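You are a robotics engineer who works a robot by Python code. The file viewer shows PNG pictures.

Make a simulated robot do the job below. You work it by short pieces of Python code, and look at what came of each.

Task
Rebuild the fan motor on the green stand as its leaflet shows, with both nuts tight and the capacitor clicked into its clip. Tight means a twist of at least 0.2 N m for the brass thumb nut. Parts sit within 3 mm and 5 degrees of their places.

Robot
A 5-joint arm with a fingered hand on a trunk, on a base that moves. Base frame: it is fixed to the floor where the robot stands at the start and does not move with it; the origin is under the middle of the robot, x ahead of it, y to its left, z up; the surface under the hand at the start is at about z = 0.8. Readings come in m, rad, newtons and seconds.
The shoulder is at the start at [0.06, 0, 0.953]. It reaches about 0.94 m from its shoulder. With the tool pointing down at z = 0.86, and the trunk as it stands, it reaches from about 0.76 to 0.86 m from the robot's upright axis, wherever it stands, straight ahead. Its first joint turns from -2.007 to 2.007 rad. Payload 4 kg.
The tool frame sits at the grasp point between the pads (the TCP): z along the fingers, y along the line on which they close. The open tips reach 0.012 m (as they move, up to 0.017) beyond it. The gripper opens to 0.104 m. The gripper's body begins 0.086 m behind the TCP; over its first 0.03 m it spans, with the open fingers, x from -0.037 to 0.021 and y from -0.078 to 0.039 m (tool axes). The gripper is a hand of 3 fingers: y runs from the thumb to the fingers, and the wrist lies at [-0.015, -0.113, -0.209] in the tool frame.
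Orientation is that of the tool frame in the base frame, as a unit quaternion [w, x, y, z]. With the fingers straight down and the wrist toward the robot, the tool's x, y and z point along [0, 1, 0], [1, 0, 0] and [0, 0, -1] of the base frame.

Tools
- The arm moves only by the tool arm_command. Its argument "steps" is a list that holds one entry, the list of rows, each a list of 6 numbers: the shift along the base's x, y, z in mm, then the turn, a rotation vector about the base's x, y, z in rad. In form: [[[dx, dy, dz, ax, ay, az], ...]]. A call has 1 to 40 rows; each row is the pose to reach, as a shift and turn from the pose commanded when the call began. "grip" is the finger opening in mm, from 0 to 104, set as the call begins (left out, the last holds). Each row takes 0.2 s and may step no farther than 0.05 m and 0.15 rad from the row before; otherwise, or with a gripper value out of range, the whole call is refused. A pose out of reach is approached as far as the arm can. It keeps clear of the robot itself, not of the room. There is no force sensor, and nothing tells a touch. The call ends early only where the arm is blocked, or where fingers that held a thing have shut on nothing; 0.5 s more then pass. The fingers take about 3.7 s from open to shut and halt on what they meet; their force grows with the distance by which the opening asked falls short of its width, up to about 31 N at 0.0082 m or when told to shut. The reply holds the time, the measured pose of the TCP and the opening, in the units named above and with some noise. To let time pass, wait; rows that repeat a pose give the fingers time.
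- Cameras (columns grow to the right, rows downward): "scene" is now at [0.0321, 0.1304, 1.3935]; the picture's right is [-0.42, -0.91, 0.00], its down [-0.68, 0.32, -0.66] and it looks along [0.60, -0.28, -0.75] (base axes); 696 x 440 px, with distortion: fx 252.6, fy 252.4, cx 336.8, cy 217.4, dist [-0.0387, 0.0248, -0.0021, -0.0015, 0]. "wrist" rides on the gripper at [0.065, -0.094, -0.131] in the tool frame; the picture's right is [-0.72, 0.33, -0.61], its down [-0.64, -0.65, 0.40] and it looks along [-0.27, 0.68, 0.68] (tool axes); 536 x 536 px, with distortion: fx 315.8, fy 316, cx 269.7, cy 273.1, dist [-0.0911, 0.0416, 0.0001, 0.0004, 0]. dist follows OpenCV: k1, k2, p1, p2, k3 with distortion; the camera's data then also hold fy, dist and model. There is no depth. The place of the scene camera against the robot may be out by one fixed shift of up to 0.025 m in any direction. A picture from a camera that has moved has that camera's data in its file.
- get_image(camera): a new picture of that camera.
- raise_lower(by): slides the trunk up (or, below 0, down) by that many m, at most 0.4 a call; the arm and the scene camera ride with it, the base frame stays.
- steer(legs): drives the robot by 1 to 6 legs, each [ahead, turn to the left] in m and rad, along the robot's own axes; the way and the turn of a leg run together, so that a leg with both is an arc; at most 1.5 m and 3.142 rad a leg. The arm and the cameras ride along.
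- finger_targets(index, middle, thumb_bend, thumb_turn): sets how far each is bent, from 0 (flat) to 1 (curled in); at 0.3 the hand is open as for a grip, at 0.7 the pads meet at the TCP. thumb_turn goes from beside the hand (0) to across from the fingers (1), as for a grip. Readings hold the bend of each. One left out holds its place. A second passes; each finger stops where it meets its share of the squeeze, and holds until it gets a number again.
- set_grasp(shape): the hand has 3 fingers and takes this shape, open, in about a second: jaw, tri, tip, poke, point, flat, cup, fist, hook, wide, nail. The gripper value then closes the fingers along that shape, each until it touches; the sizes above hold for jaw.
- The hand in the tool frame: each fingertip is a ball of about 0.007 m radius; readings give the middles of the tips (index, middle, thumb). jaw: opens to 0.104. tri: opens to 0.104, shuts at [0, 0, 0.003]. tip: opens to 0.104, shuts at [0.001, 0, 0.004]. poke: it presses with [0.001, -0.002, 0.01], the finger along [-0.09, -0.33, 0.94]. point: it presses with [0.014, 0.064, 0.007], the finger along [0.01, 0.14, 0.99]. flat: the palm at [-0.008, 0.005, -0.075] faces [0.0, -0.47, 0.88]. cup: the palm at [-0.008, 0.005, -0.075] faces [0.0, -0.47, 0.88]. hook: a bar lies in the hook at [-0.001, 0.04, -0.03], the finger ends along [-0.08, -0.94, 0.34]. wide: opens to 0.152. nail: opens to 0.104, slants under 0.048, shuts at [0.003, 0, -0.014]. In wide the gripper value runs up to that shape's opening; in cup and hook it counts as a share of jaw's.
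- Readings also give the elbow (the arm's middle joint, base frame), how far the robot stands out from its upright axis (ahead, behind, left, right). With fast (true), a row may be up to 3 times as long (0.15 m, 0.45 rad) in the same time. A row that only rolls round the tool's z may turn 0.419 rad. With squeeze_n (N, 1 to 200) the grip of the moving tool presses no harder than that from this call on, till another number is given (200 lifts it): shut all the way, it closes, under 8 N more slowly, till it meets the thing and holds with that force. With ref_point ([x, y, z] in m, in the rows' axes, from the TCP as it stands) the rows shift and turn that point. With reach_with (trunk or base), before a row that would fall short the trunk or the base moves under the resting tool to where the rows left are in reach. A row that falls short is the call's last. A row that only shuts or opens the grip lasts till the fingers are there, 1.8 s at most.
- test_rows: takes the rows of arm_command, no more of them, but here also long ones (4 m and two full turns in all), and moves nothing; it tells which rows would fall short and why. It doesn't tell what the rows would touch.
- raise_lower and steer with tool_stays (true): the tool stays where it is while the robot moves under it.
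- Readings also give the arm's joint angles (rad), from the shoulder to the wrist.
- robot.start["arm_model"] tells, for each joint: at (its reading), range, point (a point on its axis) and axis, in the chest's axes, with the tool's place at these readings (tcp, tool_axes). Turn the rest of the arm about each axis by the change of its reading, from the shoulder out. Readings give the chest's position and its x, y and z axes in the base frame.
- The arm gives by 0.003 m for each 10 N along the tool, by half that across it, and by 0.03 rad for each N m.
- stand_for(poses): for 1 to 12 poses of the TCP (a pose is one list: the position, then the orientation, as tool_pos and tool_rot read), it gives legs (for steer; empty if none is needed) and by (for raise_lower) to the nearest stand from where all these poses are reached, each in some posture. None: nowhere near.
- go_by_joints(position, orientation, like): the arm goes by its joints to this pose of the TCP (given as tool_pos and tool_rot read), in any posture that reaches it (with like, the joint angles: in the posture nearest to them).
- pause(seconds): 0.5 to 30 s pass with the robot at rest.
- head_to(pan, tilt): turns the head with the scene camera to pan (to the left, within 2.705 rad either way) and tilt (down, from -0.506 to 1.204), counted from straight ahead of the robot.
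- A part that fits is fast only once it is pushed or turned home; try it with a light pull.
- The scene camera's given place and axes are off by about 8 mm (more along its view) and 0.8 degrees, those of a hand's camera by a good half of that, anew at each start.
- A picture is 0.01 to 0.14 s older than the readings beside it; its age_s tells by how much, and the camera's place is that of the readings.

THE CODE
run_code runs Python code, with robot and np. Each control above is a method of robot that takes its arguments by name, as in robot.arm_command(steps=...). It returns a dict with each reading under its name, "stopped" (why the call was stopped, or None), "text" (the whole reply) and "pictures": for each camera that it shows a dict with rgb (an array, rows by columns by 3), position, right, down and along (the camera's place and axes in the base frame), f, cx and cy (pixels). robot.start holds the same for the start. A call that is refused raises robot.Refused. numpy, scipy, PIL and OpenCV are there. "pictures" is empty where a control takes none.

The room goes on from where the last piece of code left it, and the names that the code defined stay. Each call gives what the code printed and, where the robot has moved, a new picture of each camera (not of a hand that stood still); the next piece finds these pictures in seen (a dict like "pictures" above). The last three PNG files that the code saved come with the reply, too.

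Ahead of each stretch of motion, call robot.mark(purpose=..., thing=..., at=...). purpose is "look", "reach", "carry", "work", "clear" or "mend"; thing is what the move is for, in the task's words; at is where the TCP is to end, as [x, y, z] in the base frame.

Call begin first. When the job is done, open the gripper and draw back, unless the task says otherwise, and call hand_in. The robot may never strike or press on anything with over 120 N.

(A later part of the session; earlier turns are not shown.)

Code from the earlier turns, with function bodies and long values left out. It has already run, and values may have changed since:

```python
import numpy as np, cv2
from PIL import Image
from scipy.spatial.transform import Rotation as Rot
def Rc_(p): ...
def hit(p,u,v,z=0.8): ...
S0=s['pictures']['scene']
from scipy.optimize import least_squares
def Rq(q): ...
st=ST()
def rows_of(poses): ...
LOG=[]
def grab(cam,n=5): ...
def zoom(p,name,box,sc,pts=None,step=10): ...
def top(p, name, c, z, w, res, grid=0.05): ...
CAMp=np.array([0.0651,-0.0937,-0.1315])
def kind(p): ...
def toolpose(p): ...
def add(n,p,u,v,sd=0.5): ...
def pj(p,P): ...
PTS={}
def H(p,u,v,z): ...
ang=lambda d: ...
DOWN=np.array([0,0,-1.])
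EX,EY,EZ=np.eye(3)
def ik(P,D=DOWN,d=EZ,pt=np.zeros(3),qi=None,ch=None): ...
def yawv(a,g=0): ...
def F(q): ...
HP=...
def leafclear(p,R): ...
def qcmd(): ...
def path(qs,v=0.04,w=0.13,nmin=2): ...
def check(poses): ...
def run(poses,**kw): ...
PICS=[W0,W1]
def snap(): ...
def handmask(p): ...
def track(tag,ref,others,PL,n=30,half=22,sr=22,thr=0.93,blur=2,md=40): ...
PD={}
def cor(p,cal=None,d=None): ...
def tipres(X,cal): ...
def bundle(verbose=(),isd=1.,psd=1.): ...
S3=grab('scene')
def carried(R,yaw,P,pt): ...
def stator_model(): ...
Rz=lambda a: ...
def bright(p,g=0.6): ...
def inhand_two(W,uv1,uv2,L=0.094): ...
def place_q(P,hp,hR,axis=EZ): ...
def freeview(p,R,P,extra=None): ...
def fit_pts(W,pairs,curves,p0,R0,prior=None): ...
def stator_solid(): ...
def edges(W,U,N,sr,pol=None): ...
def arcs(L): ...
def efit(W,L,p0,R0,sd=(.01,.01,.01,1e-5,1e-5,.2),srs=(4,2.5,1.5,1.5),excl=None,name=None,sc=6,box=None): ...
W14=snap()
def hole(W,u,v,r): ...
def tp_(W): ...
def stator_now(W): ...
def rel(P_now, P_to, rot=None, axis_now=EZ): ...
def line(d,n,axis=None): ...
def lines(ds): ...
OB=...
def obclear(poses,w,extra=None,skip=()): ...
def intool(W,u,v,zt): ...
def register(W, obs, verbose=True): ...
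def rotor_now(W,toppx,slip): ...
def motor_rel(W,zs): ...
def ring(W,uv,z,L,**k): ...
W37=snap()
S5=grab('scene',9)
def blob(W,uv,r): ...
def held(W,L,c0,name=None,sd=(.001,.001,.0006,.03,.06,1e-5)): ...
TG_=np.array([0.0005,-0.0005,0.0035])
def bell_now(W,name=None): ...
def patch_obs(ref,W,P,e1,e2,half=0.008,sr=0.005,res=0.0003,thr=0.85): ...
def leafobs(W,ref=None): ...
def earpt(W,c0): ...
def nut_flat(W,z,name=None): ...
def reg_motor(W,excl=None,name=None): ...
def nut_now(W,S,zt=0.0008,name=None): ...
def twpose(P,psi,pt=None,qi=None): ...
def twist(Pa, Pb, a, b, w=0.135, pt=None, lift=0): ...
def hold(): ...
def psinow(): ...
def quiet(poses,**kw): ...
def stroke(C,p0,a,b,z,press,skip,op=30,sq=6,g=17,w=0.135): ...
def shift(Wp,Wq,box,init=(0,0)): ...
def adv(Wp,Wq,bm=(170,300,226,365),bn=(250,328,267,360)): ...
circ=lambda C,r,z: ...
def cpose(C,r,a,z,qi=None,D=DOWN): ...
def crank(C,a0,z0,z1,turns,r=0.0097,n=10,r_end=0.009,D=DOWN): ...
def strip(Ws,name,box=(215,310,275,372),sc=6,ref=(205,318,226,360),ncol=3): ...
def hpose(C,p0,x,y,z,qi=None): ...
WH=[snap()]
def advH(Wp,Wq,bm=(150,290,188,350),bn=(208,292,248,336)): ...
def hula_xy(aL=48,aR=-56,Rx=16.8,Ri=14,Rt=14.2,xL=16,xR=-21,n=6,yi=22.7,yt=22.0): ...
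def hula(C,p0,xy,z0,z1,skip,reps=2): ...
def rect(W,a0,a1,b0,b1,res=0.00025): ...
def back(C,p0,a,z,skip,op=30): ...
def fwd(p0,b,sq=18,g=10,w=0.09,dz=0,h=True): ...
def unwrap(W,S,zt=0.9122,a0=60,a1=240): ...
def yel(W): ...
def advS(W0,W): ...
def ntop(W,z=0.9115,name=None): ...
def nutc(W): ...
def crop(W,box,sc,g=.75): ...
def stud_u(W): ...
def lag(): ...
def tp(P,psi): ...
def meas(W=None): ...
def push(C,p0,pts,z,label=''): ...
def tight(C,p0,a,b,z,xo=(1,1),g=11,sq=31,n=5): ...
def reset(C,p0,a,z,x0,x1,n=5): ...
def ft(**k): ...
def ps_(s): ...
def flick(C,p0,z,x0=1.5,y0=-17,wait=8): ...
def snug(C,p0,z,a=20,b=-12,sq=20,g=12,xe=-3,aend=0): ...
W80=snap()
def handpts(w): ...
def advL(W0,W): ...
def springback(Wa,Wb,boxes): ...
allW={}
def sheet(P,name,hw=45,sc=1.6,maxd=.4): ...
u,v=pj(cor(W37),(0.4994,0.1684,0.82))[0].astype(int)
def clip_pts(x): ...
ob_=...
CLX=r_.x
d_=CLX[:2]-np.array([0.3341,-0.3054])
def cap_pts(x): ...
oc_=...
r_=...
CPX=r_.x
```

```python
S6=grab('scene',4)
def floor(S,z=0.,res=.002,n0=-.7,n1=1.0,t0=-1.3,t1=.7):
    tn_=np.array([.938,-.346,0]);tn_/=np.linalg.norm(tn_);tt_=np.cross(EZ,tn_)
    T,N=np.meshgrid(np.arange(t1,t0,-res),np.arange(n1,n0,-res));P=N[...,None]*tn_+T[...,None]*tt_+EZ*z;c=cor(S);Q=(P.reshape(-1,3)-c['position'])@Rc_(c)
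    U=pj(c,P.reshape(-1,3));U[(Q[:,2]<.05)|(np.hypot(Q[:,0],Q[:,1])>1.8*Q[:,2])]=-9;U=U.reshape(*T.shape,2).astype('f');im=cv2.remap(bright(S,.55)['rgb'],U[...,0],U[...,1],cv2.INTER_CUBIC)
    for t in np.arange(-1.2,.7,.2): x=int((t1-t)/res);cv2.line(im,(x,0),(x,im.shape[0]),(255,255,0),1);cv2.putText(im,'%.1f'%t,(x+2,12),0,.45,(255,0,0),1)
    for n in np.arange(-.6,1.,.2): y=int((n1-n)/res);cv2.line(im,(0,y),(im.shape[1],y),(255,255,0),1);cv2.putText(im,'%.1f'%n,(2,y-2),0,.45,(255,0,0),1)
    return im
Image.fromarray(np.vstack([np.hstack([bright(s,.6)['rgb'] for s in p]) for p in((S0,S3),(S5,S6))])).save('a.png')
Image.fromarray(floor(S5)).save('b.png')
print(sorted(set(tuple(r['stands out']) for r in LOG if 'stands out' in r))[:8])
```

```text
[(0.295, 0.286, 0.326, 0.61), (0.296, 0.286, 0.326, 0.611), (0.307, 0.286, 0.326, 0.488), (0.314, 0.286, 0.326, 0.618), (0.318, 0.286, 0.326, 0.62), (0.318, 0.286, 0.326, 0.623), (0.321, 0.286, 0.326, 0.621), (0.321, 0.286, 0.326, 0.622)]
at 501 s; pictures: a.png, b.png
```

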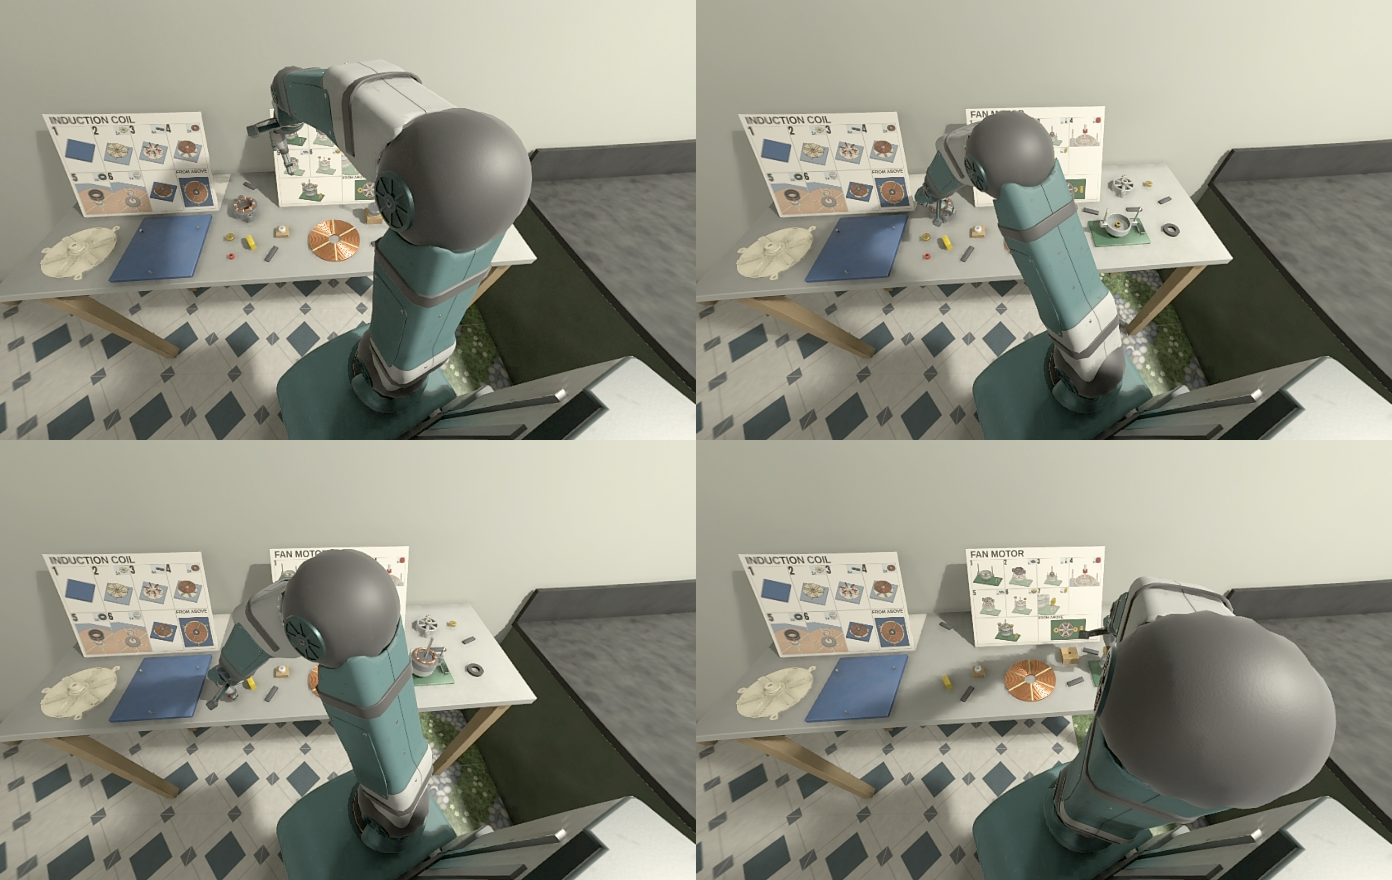

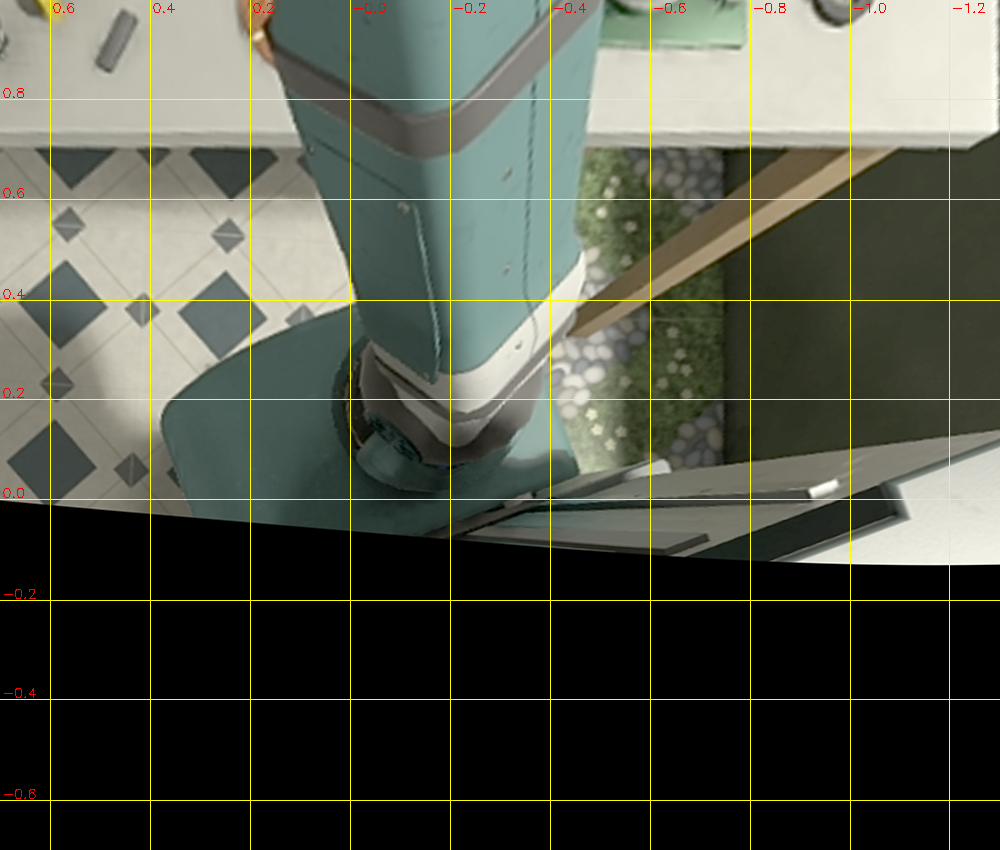

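```python
TN=yawv(-20.4);TT=yawv(69.6)
CPC=np.array([0.4988,0.1682,0.825]);cpy=6.2
qg=twpose(CPC,cpy);pg_,Rg_=F(qg);print('q',np.round(qg,3),'az',-np.degrees(qg[0]),'tool z',Rg_[:,2],'lean',np.degrees(np.arccos(-Rg_[2,2])))
CLC=np.array([0.3069,-0.3781,0.8305]);dy_=-20.5-cpy
Rr=Rot.from_euler('z',dy_,degrees=True).as_matrix()
Rc2=Rr@Rg_;pc2=CLC-Rc2@TG_
def clr(p,R,w,skip=()):
    Hh=handpts(w);X=p+Hh[:,:3]@R.T;o={}
    for n,(x,y,r,z) in OB.items():
        if n in skip: continue
        a=np.hypot(X[:,0]-x,X[:,1]-y)-r;b=X[:,2]-z;d=(np.where((a>0)&(b>0),np.hypot(a,b),np.maximum(a,b))-Hh[:,3])
        if d.min()<.04:o[n]=(round(float(d.min()),4),int(d.argmin()))
    return o
print(clr(pc2,Rc2,36))
print('nut centre in tool',Rc2.T@(np.array([0.3177,-0.3500,0.905])-pc2))
sh=CLC+Rr@(np.array([.06,0,.825])-CPC);print('shoulder n,t',sh@TN,sh@TT,'arm dir rel',-np.degrees(qg[0])+dy_+20.4)
# which q1 are allowed at this arm posture?
for a in(50,60,70,80,90,100,108):
    qq=qg.copy();qq[0]=-np.radians(a)
    qs=[qcmd()+(qq-qcmd())*s for s in np.linspace(0,1,13)[1:]]
    print(a,robot.test_rows(steps=[rows_of([F(x) for x in qs])])['text'][:260].replace('\n',' | '))
```

```text
q [-0.313  0.166  2.28   0.034  0.258] az 17.942340587568676 tool z [-0.0169  0.1556 -0.9877] lean 9.00722777165014
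{'sR': (0.0257, 39), 'motor': (0.0358, 26), 'eR': (0.0228, 26), 'nR': (0.0168, 39)}
nut centre in tool [ 0.0419 -0.0002 -0.0654]
shoulder n,t -0.03516044471180685 -0.36644237590462964 arm dir rel 11.642340587568675
50 every row is in reach | fingertips at the last pose, as now bent (base frame): [[0.36, 0.39, 0.826], [0.35, 0.36, 0.874], [0.324, 0.359, 0.826]]
60 every row is in reach | fingertips at the last pose, as now bent (base frame): [[0.288, 0.437, 0.826], [0.283, 0.405, 0.874], [0.258, 0.4, 0.826]]
70 every row is in reach | fingertips at the last pose, as now bent (base frame): [[0.209, 0.47, 0.826], [0.21, 0.438, 0.874], [0.185, 0.428, 0.826]]
80 every row is in reach | fingertips at the last pose, as now bent (base frame): [[0.125, 0.489, 0.826], [0.131, 0.457, 0.874], [0.109, 0.443, 0.826]]
90 every row is in reach | fingertips at the last pose, as now bent (base frame): [[0.039, 0.493, 0.826], [0.051, 0.463, 0.874], [0.031, 0.445, 0.826]]
100 every row is in reach | fingertips at the last pose, as now bent (base frame): [[-0.046, 0.481, 0.826], [-0.029, 0.454, 0.874], [-0.045, 0.433, 0.826]]
108 would fall short: row 12 (row 12: the arm would meet the robot's body; short by 0.026 m and 0.052 rad; no clear posture reaches the last pose from here; with reach_with the robot looks for a place from which the rows are in reach) | fingertips at the last pose,
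at 501 s; pictures: scene, wrist
```

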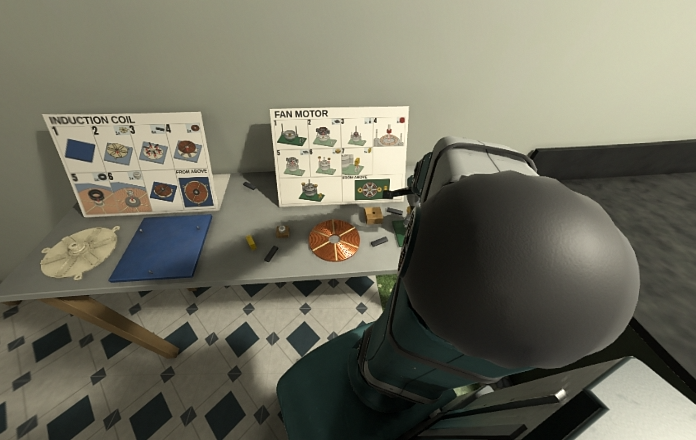

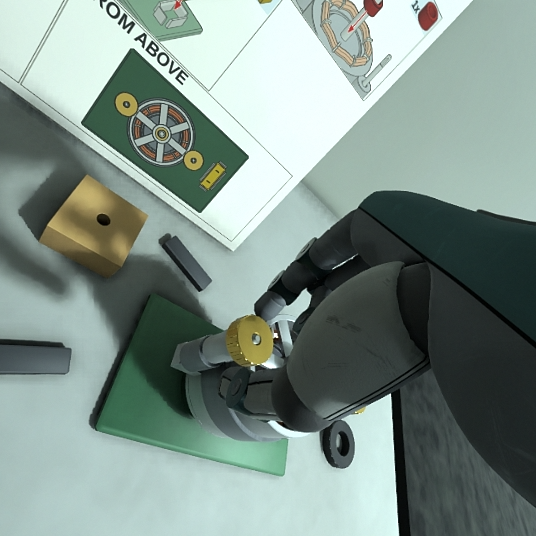

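```python
Pn=st.p+st.R@TG_;ps=psinow();print(Pn,ps)
q1_=twpose(Pn+[0,0,.028],ps,qi=qcmd())
q2_=twpose(np.array([0.395,-0.19,0.955]),-26,qi=q1_)
q3_=twpose(np.array([0.492,0.11,0.91]),2,qi=qg)
q4_=twpose(CPC+[0,0,.05],cpy,qi=qg)
q5_=twpose(CPC+[0,0,.024],cpy,qi=qg)
ps_=path([q1_,q2_,q3_,q4_,q5_],v=.04)
obclear(ps_,32);obclear(ps_,50);check(ps_)
for p,R in ps_: print(np.round(p+R@TG_,3),end=' ')
```

```text
[ 0.3505 -0.2626  0.9054] -34.45743520782378
obstacle clearance (0.0018, 'nL', 0)
obstacle clearance (0.0061, 'cap', 16)
17 rows; every row is in reach ; leaflet clearance 0.101 minz 0.8524
[ 0.351 -0.263  0.912] [ 0.351 -0.263  0.931] [ 0.363 -0.24   0.946] [ 0.383 -0.208  0.952] [ 0.405 -0.176  0.957] [ 0.425 -0.143  0.957] [ 0.443 -0.109  0.955] [ 0.458 -0.074  0.95 ] [ 0.47  -0.038  0.945] [ 0.48  -0.001  0.938] [0.486 0.036 0.931] [0.49  0.073 0.921] [0.492 0.11  0.91 ] [0.494 0.146 0.895] [0.499 0.168 0.874] [0.5   0.169 0.855] [0.499 0.168 0.849]
at 501 s; pictures: scene, wrist
```

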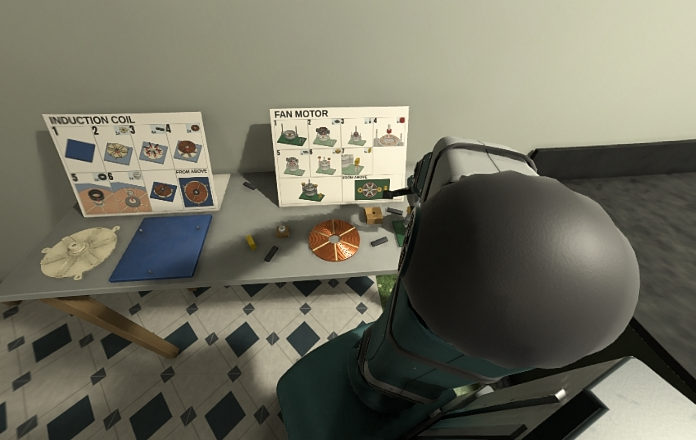

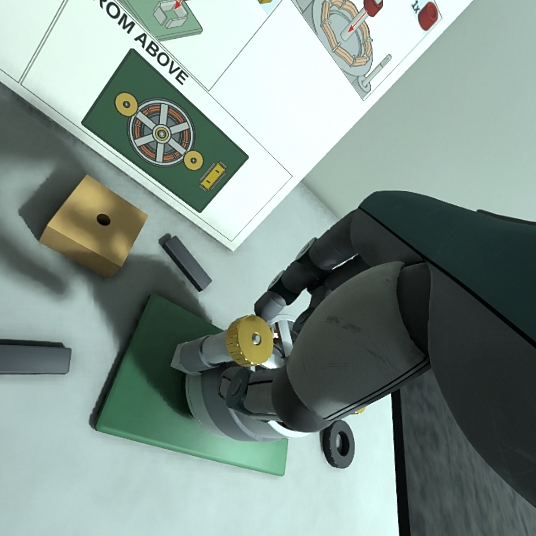

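```python
robot.mark(purpose='reach',thing='capacitor',at=[round(float(x),4) for x in pg_])
r=quiet(ps_,grip=46)
W90=snap();S7=grab('scene',4)
print(r['text'])
cp=cap_pts(CPX);U=pj(cor(W90),np.array(list(cp.values())));b=tuple(np.r_[U.min(0)-30,U.max(0)+30].astype(int))
zoom(bright(W90,.8),'a.png',b,7,U)
```

```text
t 504.3 d [-0.1  0.1  0. ] rot [ 0.1  1.4 -0.2] w 0.0466 tips [0.0001, 0.0305, 0.0032] [-0.0002, -0.0295, 0.0019] [0.52, 0.93, 0.52, 1.0]
pic 79 true-cmd mm [-0.5118  0.3099  0.0683] rot [ 0.001   0.0015 -0.0019]
t: 504.3
tool_pos: [0.4993, 0.1673, 0.8524]
tool_rot: [-0.059, 0.666, 0.742, 0.052]
width: 0.0466
shape: tip
bend: [0.52, 0.93, 0.52, 1.0]
fingertips: [[0.0001, 0.0305, 0.0032], [-0.0089, -0.0036, -0.0471], [-0.0002, -0.0295, 0.0019]]
joint angles: [-0.314, 0.112, 0.0, 2.26, 0.0, 0.11, 0.257]
elbow: [0.1334, 0.0222, 1.2874]
joints allow a turn about the tool's z of: [0.0, 0.0]
trunk travel left (down, up): [-0.466, 0.524]
robot x, y, heading: [0.0007, 0.0033, 0.004]
stands out: [0.552, 0.286, 0.326, 0.326]
chest position: [-0.0001, 0.0001, 0.9523]
chest axes: [[1.0, 0.0, 0.0001], [0.0, 1.0, -0.0001], [-0.0001, 0.0001, 1.0]]
head pan, tilt: [-0.433, 0.852]
at 504 s; pictures: scene, wrist, a.png
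```

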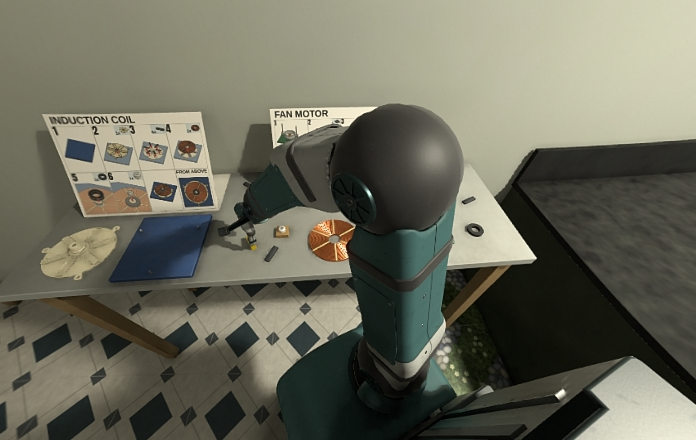

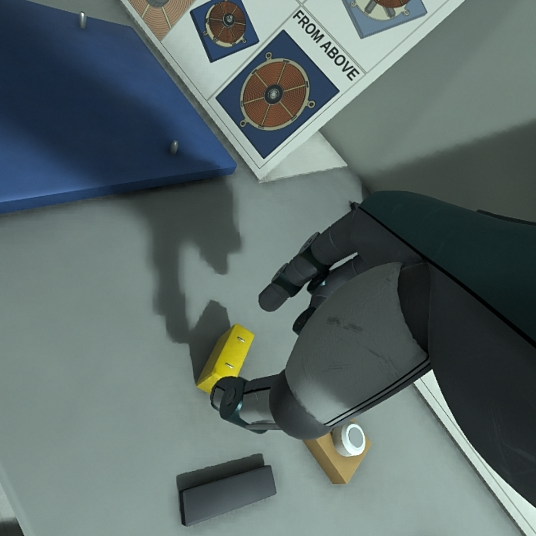

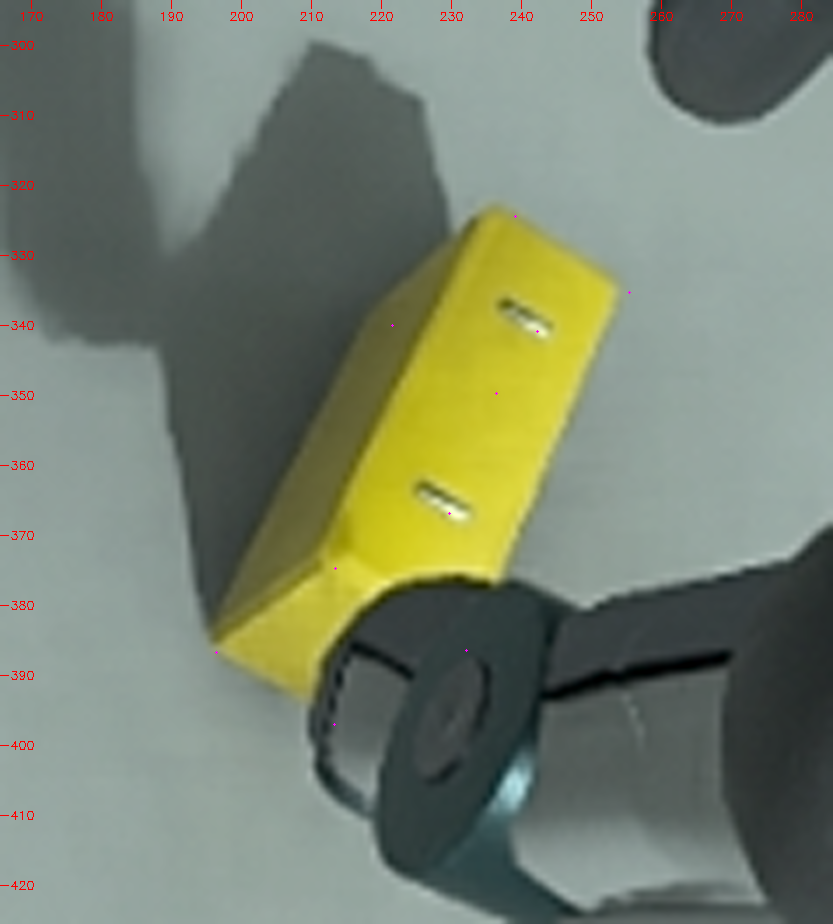

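```python
oc2=oc_+[(W90,'tF',240.6,338.8),(W90,'tN',228.8,365.2),(W90,'FL',235.3,322),(W90,'FR',254.6,334),(W90,'NL',211.8,373),(W90,'NLb',195,386),(W90,'FLb',218.7,338)]
def res_(x):
    sh={id(W90):np.zeros(3),id(W37):x[8:11],id(W80):x[11:14]}
    return np.r_[np.concatenate([(pj(cor(Wv),cap_pts(x[:8])[n]+sh[id(Wv)])[0]-[u,v])/(.3 if n[0]=='t' else .8) for Wv,n,u,v in oc2]),x[8:]/.0008]
r_=least_squares(res_,np.r_[CPX,np.zeros(6)],x_scale=[1e-3,1e-3,1]+[1e-3]*11);print(np.round(r_.x,5),np.round(r_.fun,1));CPX2=r_.x[:8]
print(meas(W90)-st.p)
a_=H(W90,240.6,338.8,.8302);b_=H(W90,228.8,365.2,.8302);print((a_+b_)/2,ang(a_-b_),np.linalg.norm(a_-b_))
a_=H(W90,253.3,337,.8295);b_=H(W90,237.2,375.5,.8295);print(ang(a_-b_))
```

```text
[ 0.4973  0.1696  7.144   0.832   0.0171  0.0062  0.8049  0.0088 -0.0004  0.     -0.0007  0.0002 -0.0011  0.0004] [ 3.  -0.3  1.1 -0.3  0.4  0.2 -3.6 -5.3  0.1  0.7 -0.4 -0.5 -0.4  0.2  0.2  1.7  0.6  0.5 -0.1 -0.4  0.8  0.2 -0.3 -0.7  0.4 -0.2 -0.9  0.2 -0.1
  0.6 -0.3 -0.2  1.6  0.5 -0.8 -0.7  0.3  0.2  0.1 -0.7  0.3  0.5 -0.5  0.  -0.9  0.3 -1.4  0.5]
[[-0.0001  0.0001  0.    ]
 [-0.0008  0.0001 -0.0001]
 [-0.0005  0.0003  0.0001]]
[0.4986 0.1692 0.8302] 7.407396627424095 0.01794306990904524
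7.336473330219321
at 504 s; pictures: none, as the robot has not moved
```

```python
oc2=[o for o in oc2 if not(o[0] is W37 and o[1]=='FL')]
r_=least_squares(lambda x:np.r_[res_(x),(x[6]-.8022)/.0004],np.r_[CPX,np.zeros(6)],x_scale=[1e-3,1e-3,1]+[1e-3]*11,loss='soft_l1');print(np.round(r_.x,5));CPX2=r_.x[:8]
CPC=np.array([0.4990,0.1690,0.8245]);cpy=7.3
q_=qcmd();ps_=[F(twpose(CPC+[0,0,z],cpy,qi=q_)) for z in(.019,.011,.004,0)]
assert check(ps_)
robot.mark(purpose='reach',thing='capacitor',at=[round(float(x),4) for x in ps_[-1][0]])
quiet(ps_)
W91=snap()
U=pj(cor(W91),np.array(list(cap_pts(CPX2).values())));b=tuple(np.r_[U.min(0)-45,U.max(0)+45].astype(int))
zoom(bright(W91,.8),'a.png',b,6,U)
```

```text
[ 0.4986  0.1691  7.6138  0.8297  0.0175  0.0066  0.8023  0.0089 -0.0002 -0.0004  0.0002 -0.0002 -0.0021  0.    ]
4 rows; every row is in reach ; leaflet clearance 0.12 minz 0.8279
t 505.4 d [-0.4  1.1  1. ] rot [ 0.2 -0.7  0.2] w 0.0466 tips [0.0001, 0.0305, 0.0032] [-0.0002, -0.0295, 0.0019] [0.52, 0.93, 0.52, 1.0]
pic 80 true-cmd mm [0.5215 1.8737 1.5157] rot [ 0.0017 -0.0037  0.0003]
at 505 s; pictures: scene, wrist, a.png
```

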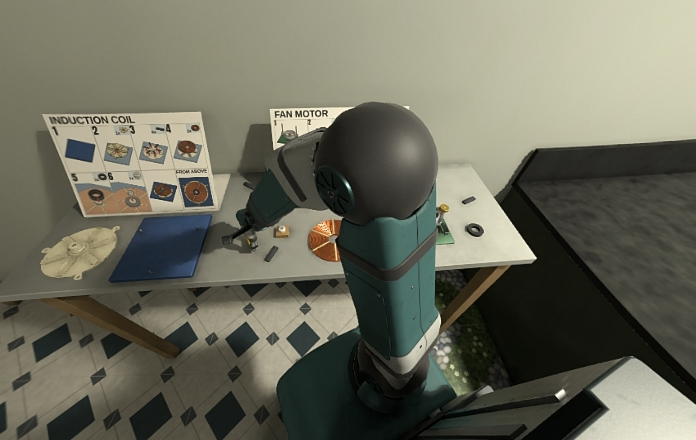

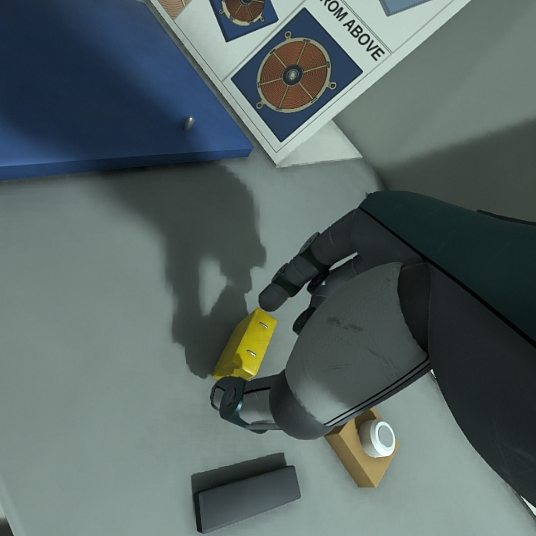

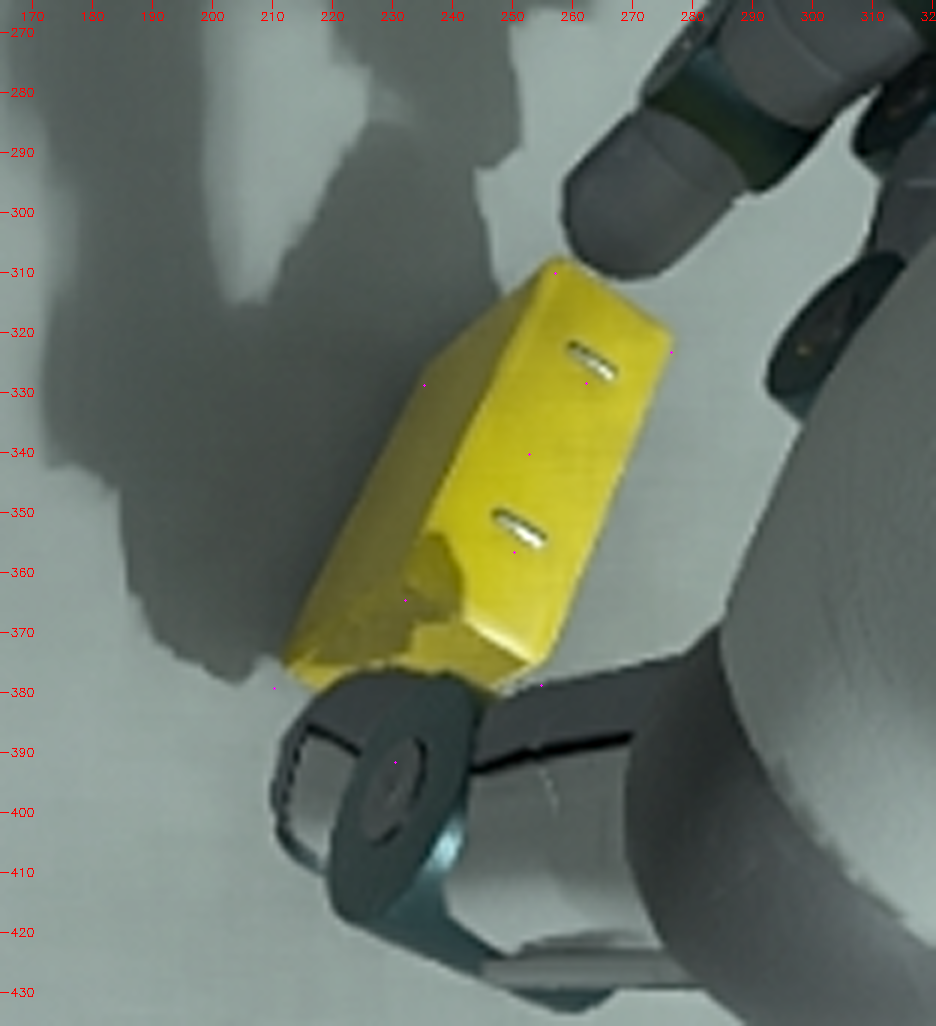

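```python
def camT(W):
    # calibrated camera expressed in the tool frame
    c=dict(cor(W,None,np.zeros(6)));p,R=toolpose(W);c['position']=R.T@(c['position']-p)
    for k in('right','down','along'):c[k]=R.T@c[k]
    return c
def camAt(W,p,R):
    c=camT(W);c['position']=p+R@c['position']
    for k in('right','down','along'):c[k]=R@c[k]
    return c
print(meas(W91)-st.p)
for dz in(0,.0007,.0014):
    c_=camAt(W91,st.p+[0,0,dz],st.R);a_=hit(c_,263.2,324.6,.8302);b_=hit(c_,251.1,352.6,.8302);m_=(a_+b_)/2
    tg=st.p+[0,0,dz]+st.R@TG_;print(dz,'along,left mm',np.round([(m_-tg)@yawv(cpy)*1e3,(m_-tg)@yawv(cpy+90)*1e3],2),'yaw',ang(a_-b_),'spacing',np.linalg.norm(a_-b_))
c_=camT(W91);print(pj(c_,np.array(st.r['fingertips'])))
for t in st.r['fingertips']: X=st.p+st.R@np.array(t);print(np.round([(X-m_)@yawv(cpy)*1e3,(X-m_)@yawv(cpy+90)*1e3,X[2]*1e3],1))
```

```text
[[-0.0004  0.0011  0.001 ]
 [-0.0006  0.0008 -0.0002]
 [ 0.0005  0.0019  0.0015]]
0 along,left mm [ 0.09 -0.72] yaw 7.374462497291423 spacing 0.017920331499070553
0.0007 along,left mm [ 0.55 -0.94] yaw 7.3744624972914545 spacing 0.01801571376779004
0.0014 along,left mm [ 1.01 -1.17] yaw 7.374462497291463 spacing 0.018111096036509573
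[[270.6038 299.1734]
 [336.2093 328.6816]
 [231.4747 391.6333]]
[ 30.    0.7 824.7]
[ -4.1 -15.4 873.2]
[-30.    0.2 826. ]
at 505 s; pictures: none, as the robot has not moved
```

```python
CPC2=CPC-0.0005*yawv(cpy+90)
p1=F(twpose(CPC2,cpy,qi=qcmd()))
quiet([p1,p1,p1,p1,p1],grip=20,squeeze_n=8)
W92=snap()
zoom(bright(W92,.8),'a.png',b,6)
print(st.r['text'])
```

```text
t 506.9 d [-0.4 -0.4  1. ] rot [ 2.7 -1.8 -1.2] w 0.0306 tips [0.0006, 0.0229, 0.0043] [-0.0002, -0.0228, 0.0036] [0.57, 0.98, 0.59, 1.0]
pic 81 true-cmd mm [-0.0551 -0.5813  0.8938] rot [ 0.0012 -0.0029 -0.0034]
t: 506.9
tool_pos: [0.4993, 0.1672, 0.8289]
tool_rot: [-0.054, 0.659, 0.748, 0.049]
width: 0.0306
shape: tip
bend: [0.57, 0.98, 0.59, 1.0]
fingertips: [[0.0006, 0.0229, 0.0043], [-0.0085, -0.0039, -0.0547], [-0.0002, -0.0228, 0.0036]]
joint angles: [-0.314, 0.168, 0.0, 2.279, 0.0, 0.035, 0.237]
elbow: [0.1486, 0.028, 1.2789]
joints allow a turn about the tool's z of: [0.0, 0.0]
trunk travel left (down, up): [-0.466, 0.524]
robot x, y, heading: [0.0007, 0.0033, 0.004]
stands out: [0.546, 0.286, 0.326, 0.326]
chest position: [-0.0, 0.0002, 0.9523]
chest axes: [[1.0, 0.0, 0.0], [0.0, 1.0, -0.0001], [0.0, 0.0001, 1.0]]
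head pan, tilt: [-0.433, 0.852]
at 507 s; pictures: scene, wrist, a.png
```

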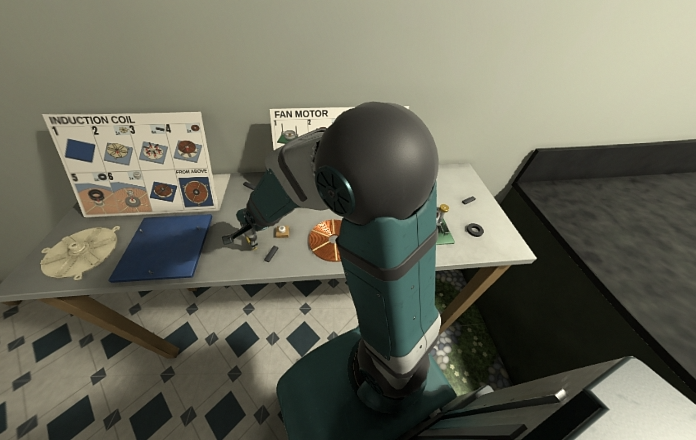

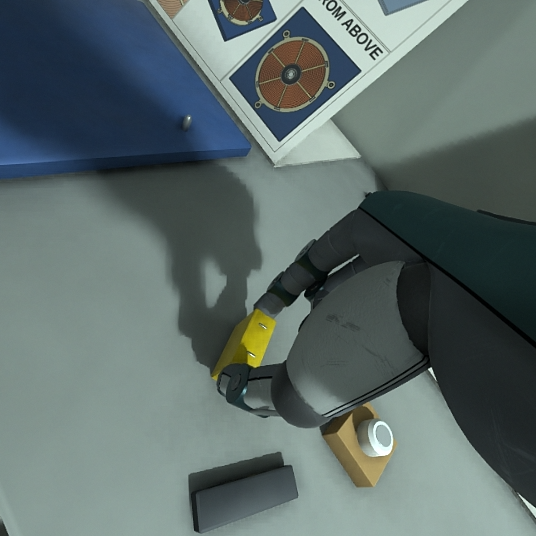

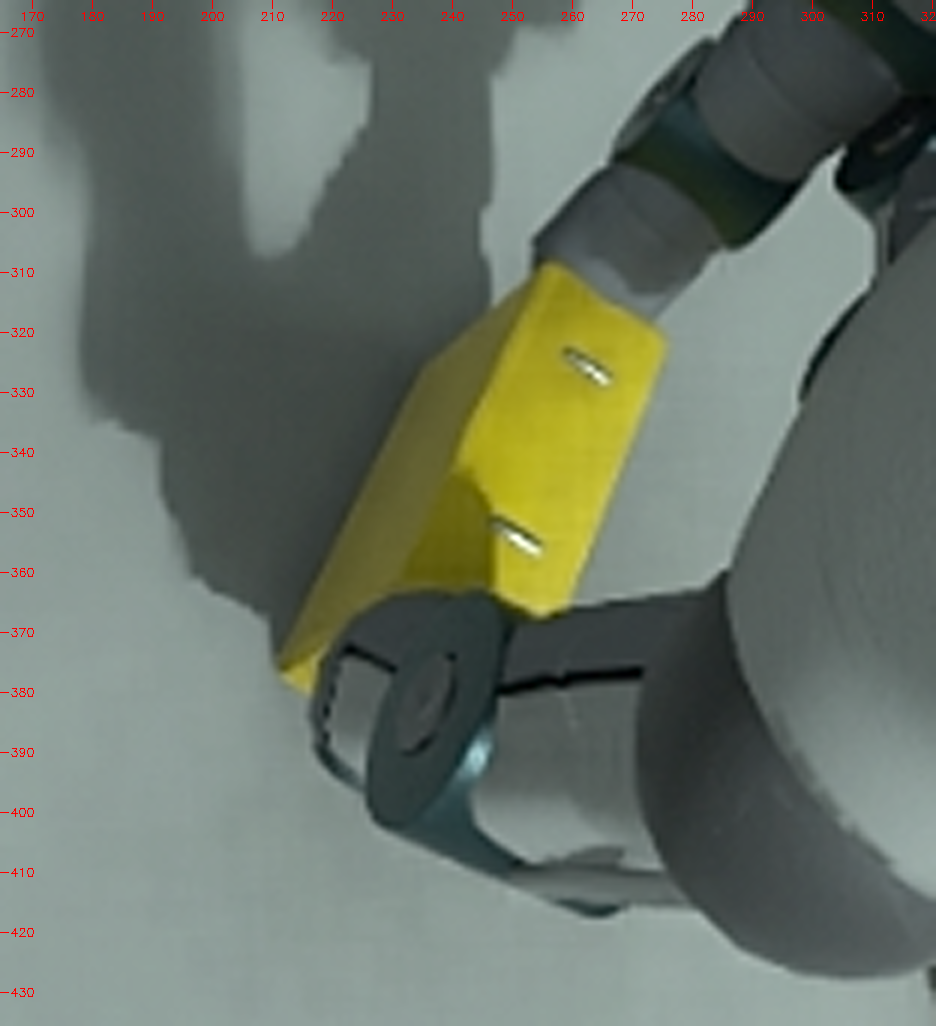

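```python
RG=st.R.copy();QG=qcmd();print(np.round(QG,3))
DG=RG.T@DOWN
def upq(P,qi=None): return ik(P,DOWN,DG,TG_,qi=qi)
for z in(1.0,.96,.88):
  for a in(88,94,99,103):
    P=np.array([.06,0,z])+.49*yawv(a+3);qq=upq(P)
    qs=[QG+(qq-QG)*s for s in np.linspace(0,1,13)[1:]]
    print(z,a,np.round(qq,2),robot.test_rows(steps=[rows_of([F(x) for x in qs])])['text'].split('\n')[0][:150])
# counter's top edge
for u,v in[(513,187),(600,281),(690,380)]:
    print([ (z,round(float(H(S7,u,v,z)@TN),3),round(float(H(S7,u,v,z)@TT),3)) for z in(.7,.8,.9)])
for u,v in[(513,187),(534,150),(690,142),(468,164)]: print(u,v,[ (z,round(float(H(S5,u,v,z)@TN),3),round(float(H(S5,u,v,z)@TT),3)) for z in(.7,.75,.8,.85,.9)])
zoom(bright(S5,.5),'a.png',(260,130,696,440),3,step=20)
```

```text
[-0.315  0.169  2.276  0.038  0.236]
1.0 88 [-1.54 -0.04  1.96  0.57  0.24] every row is in reach
1.0 94 [-1.64 -0.04  1.96  0.57  0.24] every row is in reach
1.0 99 [-1.73 -0.04  1.96  0.57  0.24] every row is in reach
1.0 103 [-1.8  -0.04  1.96  0.57  0.24] every row is in reach
0.96 88 [-1.54 -0.01  2.04  0.45  0.24] every row is in reach
0.96 94 [-1.64 -0.01  2.04  0.45  0.24] every row is in reach
0.96 99 [-1.73 -0.01  2.04  0.45  0.24] every row is in reach
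0.96 103 [-1.8  -0.01  2.04  0.45  0.24] every row is in reach
0.88 88 [-1.54  0.11  2.16  0.22  0.24] every row is in reach
0.88 94 [-1.64  0.11  2.16  0.22  0.24] every row is in reach
0.88 99 [-1.73  0.11  2.16  0.22  0.24] every row is in reach
0.88 103 [-1.8   0.11  2.16  0.22  0.24] every row is in reach
[(0.7, 0.706, -0.707), (0.8, 0.601, -0.59), (0.9, 0.497, -0.473)]
[(0.7, 0.26, -0.738), (0.8, 0.218, -0.617), (0.9, 0.176, -0.496)]
[(0.7, 0.011, -0.729), (0.8, 0.004, -0.609), (0.9, -0.003, -0.489)]
513 187 [(0.7, 0.706, -0.707), (0.75, 0.654, -0.648), (0.8, 0.602, -0.59), (0.85, 0.549, -0.532), (0.9, 0.497, -0.473)]
534 150 [(0.7, 0.969, -0.971), (0.75, 0.898, -0.894), (0.8, 0.827, -0.817), (0.85, 0.757, -0.74), (0.9, 0.686, -0.663)]
690 142 [(0.7, 0.962, -1.768), (0.75, 0.891, -1.635), (0.8, 0.821, -1.502), (0.85, 0.751, -1.369), (0.9, 0.681, -1.236)]
468 164 [(0.7, 0.877, -0.578), (0.75, 0.813, -0.529), (0.8, 0.749, -0.48), (0.85, 0.684, -0.43), (0.9, 0.62, -0.381)]
at 507 s; pictures: scene, wrist, a.png
```

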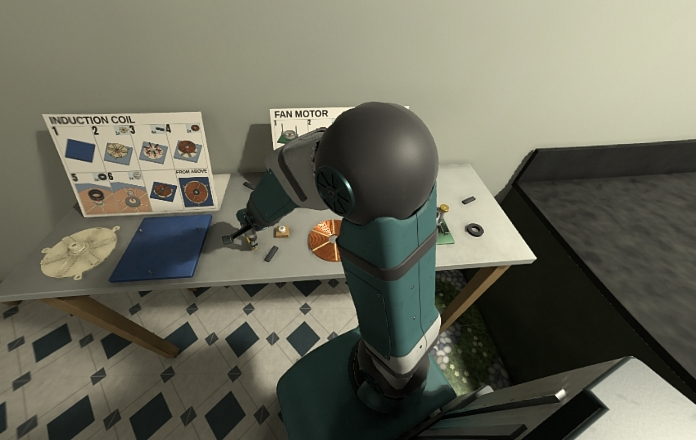

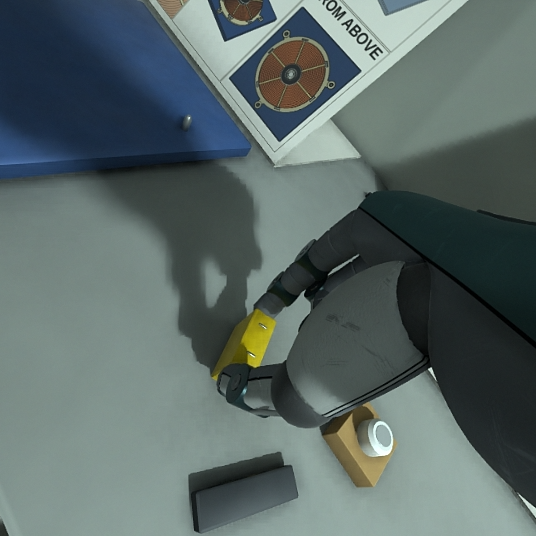

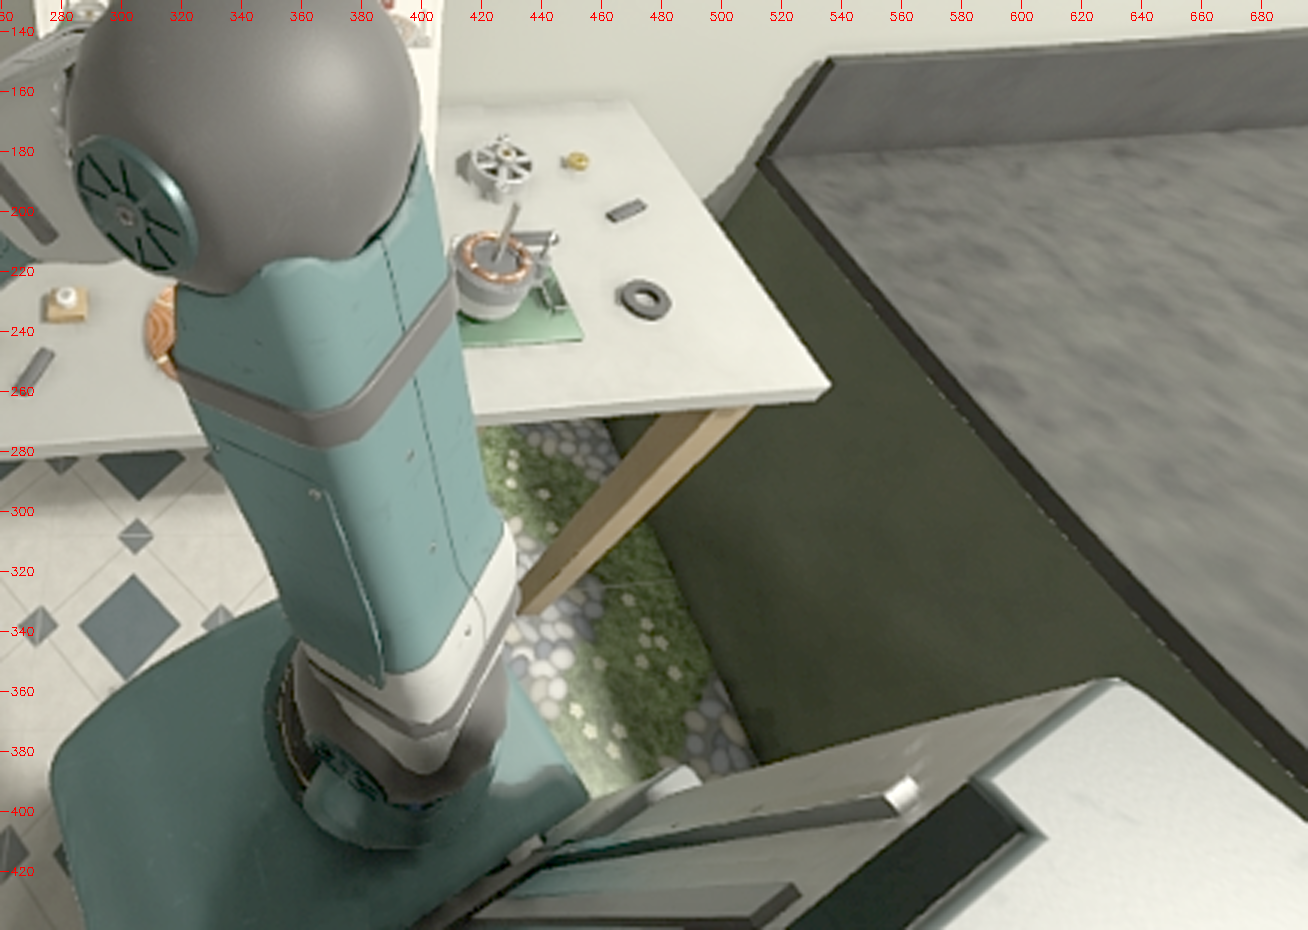

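```python
Pg=st.p+st.R@TG_
CAPT={'C':st.R.T@(np.array([0.4986,0.1691,0.8157])-st.p-np.array([-.0003,0,.0008])),'R':st.R.T@Rot.from_euler('z',7.4,degrees=True).as_matrix()}
capx=np.array([np.r_[CAPT['C']+CAPT['R']@np.array([i*.0115,0,j*.0075]),.009] for i in(-1,0,1) for j in(-1,1)])
OB.pop('cap',None)
sh0=np.array([.06,0,0])
ws=[Pg+[0,0,.03],sh0+.47*yawv(10)+[0,0,.93],sh0+.465*yawv(-25)+[0,0,1.0],np.array([.27,-.41,1.005])]
ps_=path([upq(P) for P in ws],v=.035,w=.1)
obclear(ps_,31,capx);assert check(ps_)
robot.mark(purpose='carry',thing='capacitor',at=[0.307,-0.379,0.833])
quiet(ps_)
W93=snap()
zoom(bright(W93,.8),'a.png',b,6)
```

```text
obstacle clearance (0.0417, 'shaft', 19)
25 rows; every row is in reach ; leaflet clearance 0.066 minz 0.8336
t 512.4 d [ 0.1 -0.1 -0.6] rot [2.8 2.9 1.9] w 0.0302 tips [0.0006, 0.0229, 0.0043] [-0.0002, -0.0228, 0.0036] [0.57, 1.0, 0.59, 1.0]
pic 82 true-cmd mm [-0.0505  1.0056  0.6043] rot [0.0051 0.0034 0.0008]
at 512 s; pictures: scene, wrist, a.png
```

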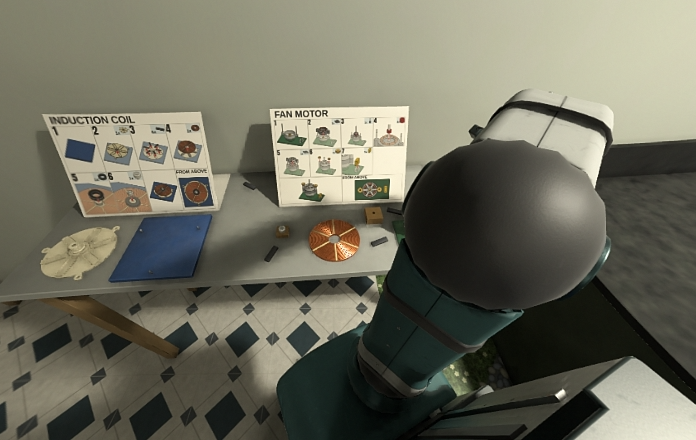

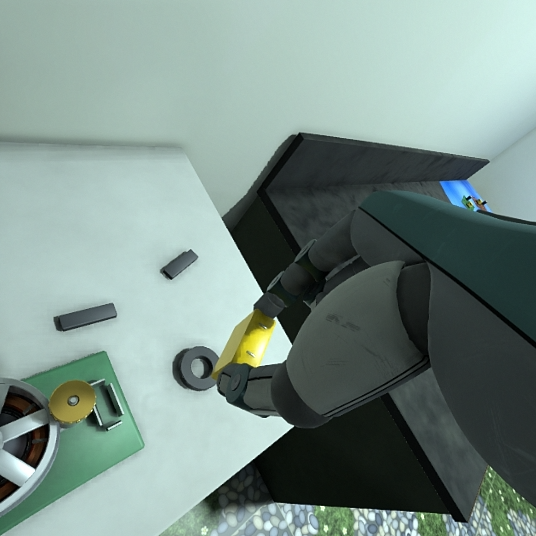

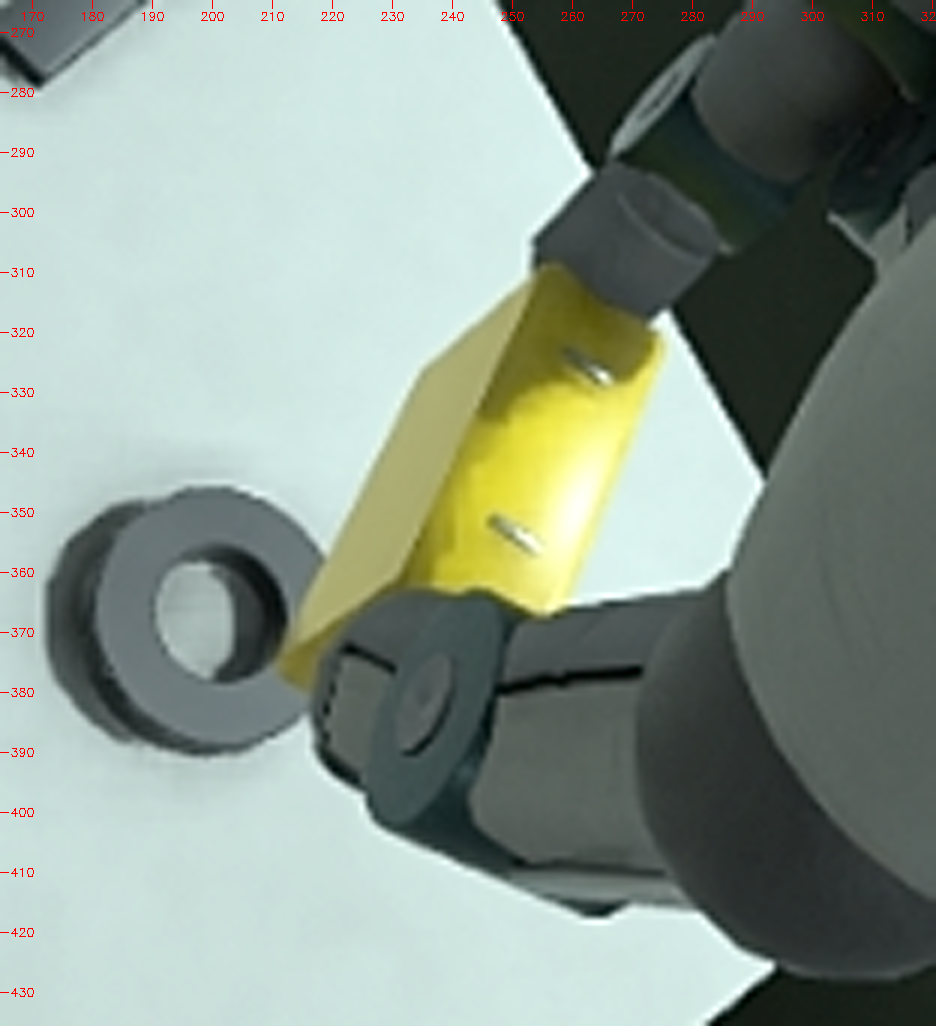

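```python
for (u,v,z) in[(272,501,0),(467,521,.69),(261,192,.69)]: P=H(W93,u,v,z);print(P@TN,P@TT)
robot.mark(purpose='carry',thing='capacitor',at=[0.307,-0.379,0.833])
r=robot.steer(legs=[[0,float(np.radians(-142))]],tool_stays=True);st.r=r;LOG.append(r)
print(r['text'])
st.p=np.array(r['tool_pos']);st.R=Rq(r['tool_rot'])
print('cap tilt',np.degrees(np.arccos(-(st.R@DG)[2])))
```

```text
-0.05165183043805172 -0.7372001158274741
-0.07642964556391553 -0.7525374860991804
0.7338530247939083 -0.7326143069439515
t: 515.3
tool_pos: [0.2667, -0.4112, 1.0077]
tool_rot: [-0.009, 0.99, 0.119, 0.073]
width: 0.0302
shape: tip
bend: [0.57, 1.0, 0.59, 1.0]
fingertips: [[0.0006, 0.0229, 0.0043], [-0.0089, -0.0013, -0.0586], [-0.0002, -0.0228, 0.0036]]
joint angles: [0.925, -0.162, 0.0, 2.066, 0.0, 0.578, 0.243]
elbow: [0.0484, 0.0036, 1.295]
trunk travel left (down, up): [-0.466, 0.524]
robot x, y, heading: [0.0023, 0.0023, -0.21]
stands out: [0.376, 0.286, 0.326, 0.398]
chest position: [-0.0001, 0.0001, 0.9523]
chest axes: [[0.9772, -0.2121, 0.0], [0.2121, 0.9772, 0.0], [0.0, 0.0, 1.0]]
head pan, tilt: [-0.433, 0.852]
cut short: leg 1
cap tilt 0.2106606734089135
at 515 s; pictures: scene, wrist
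```

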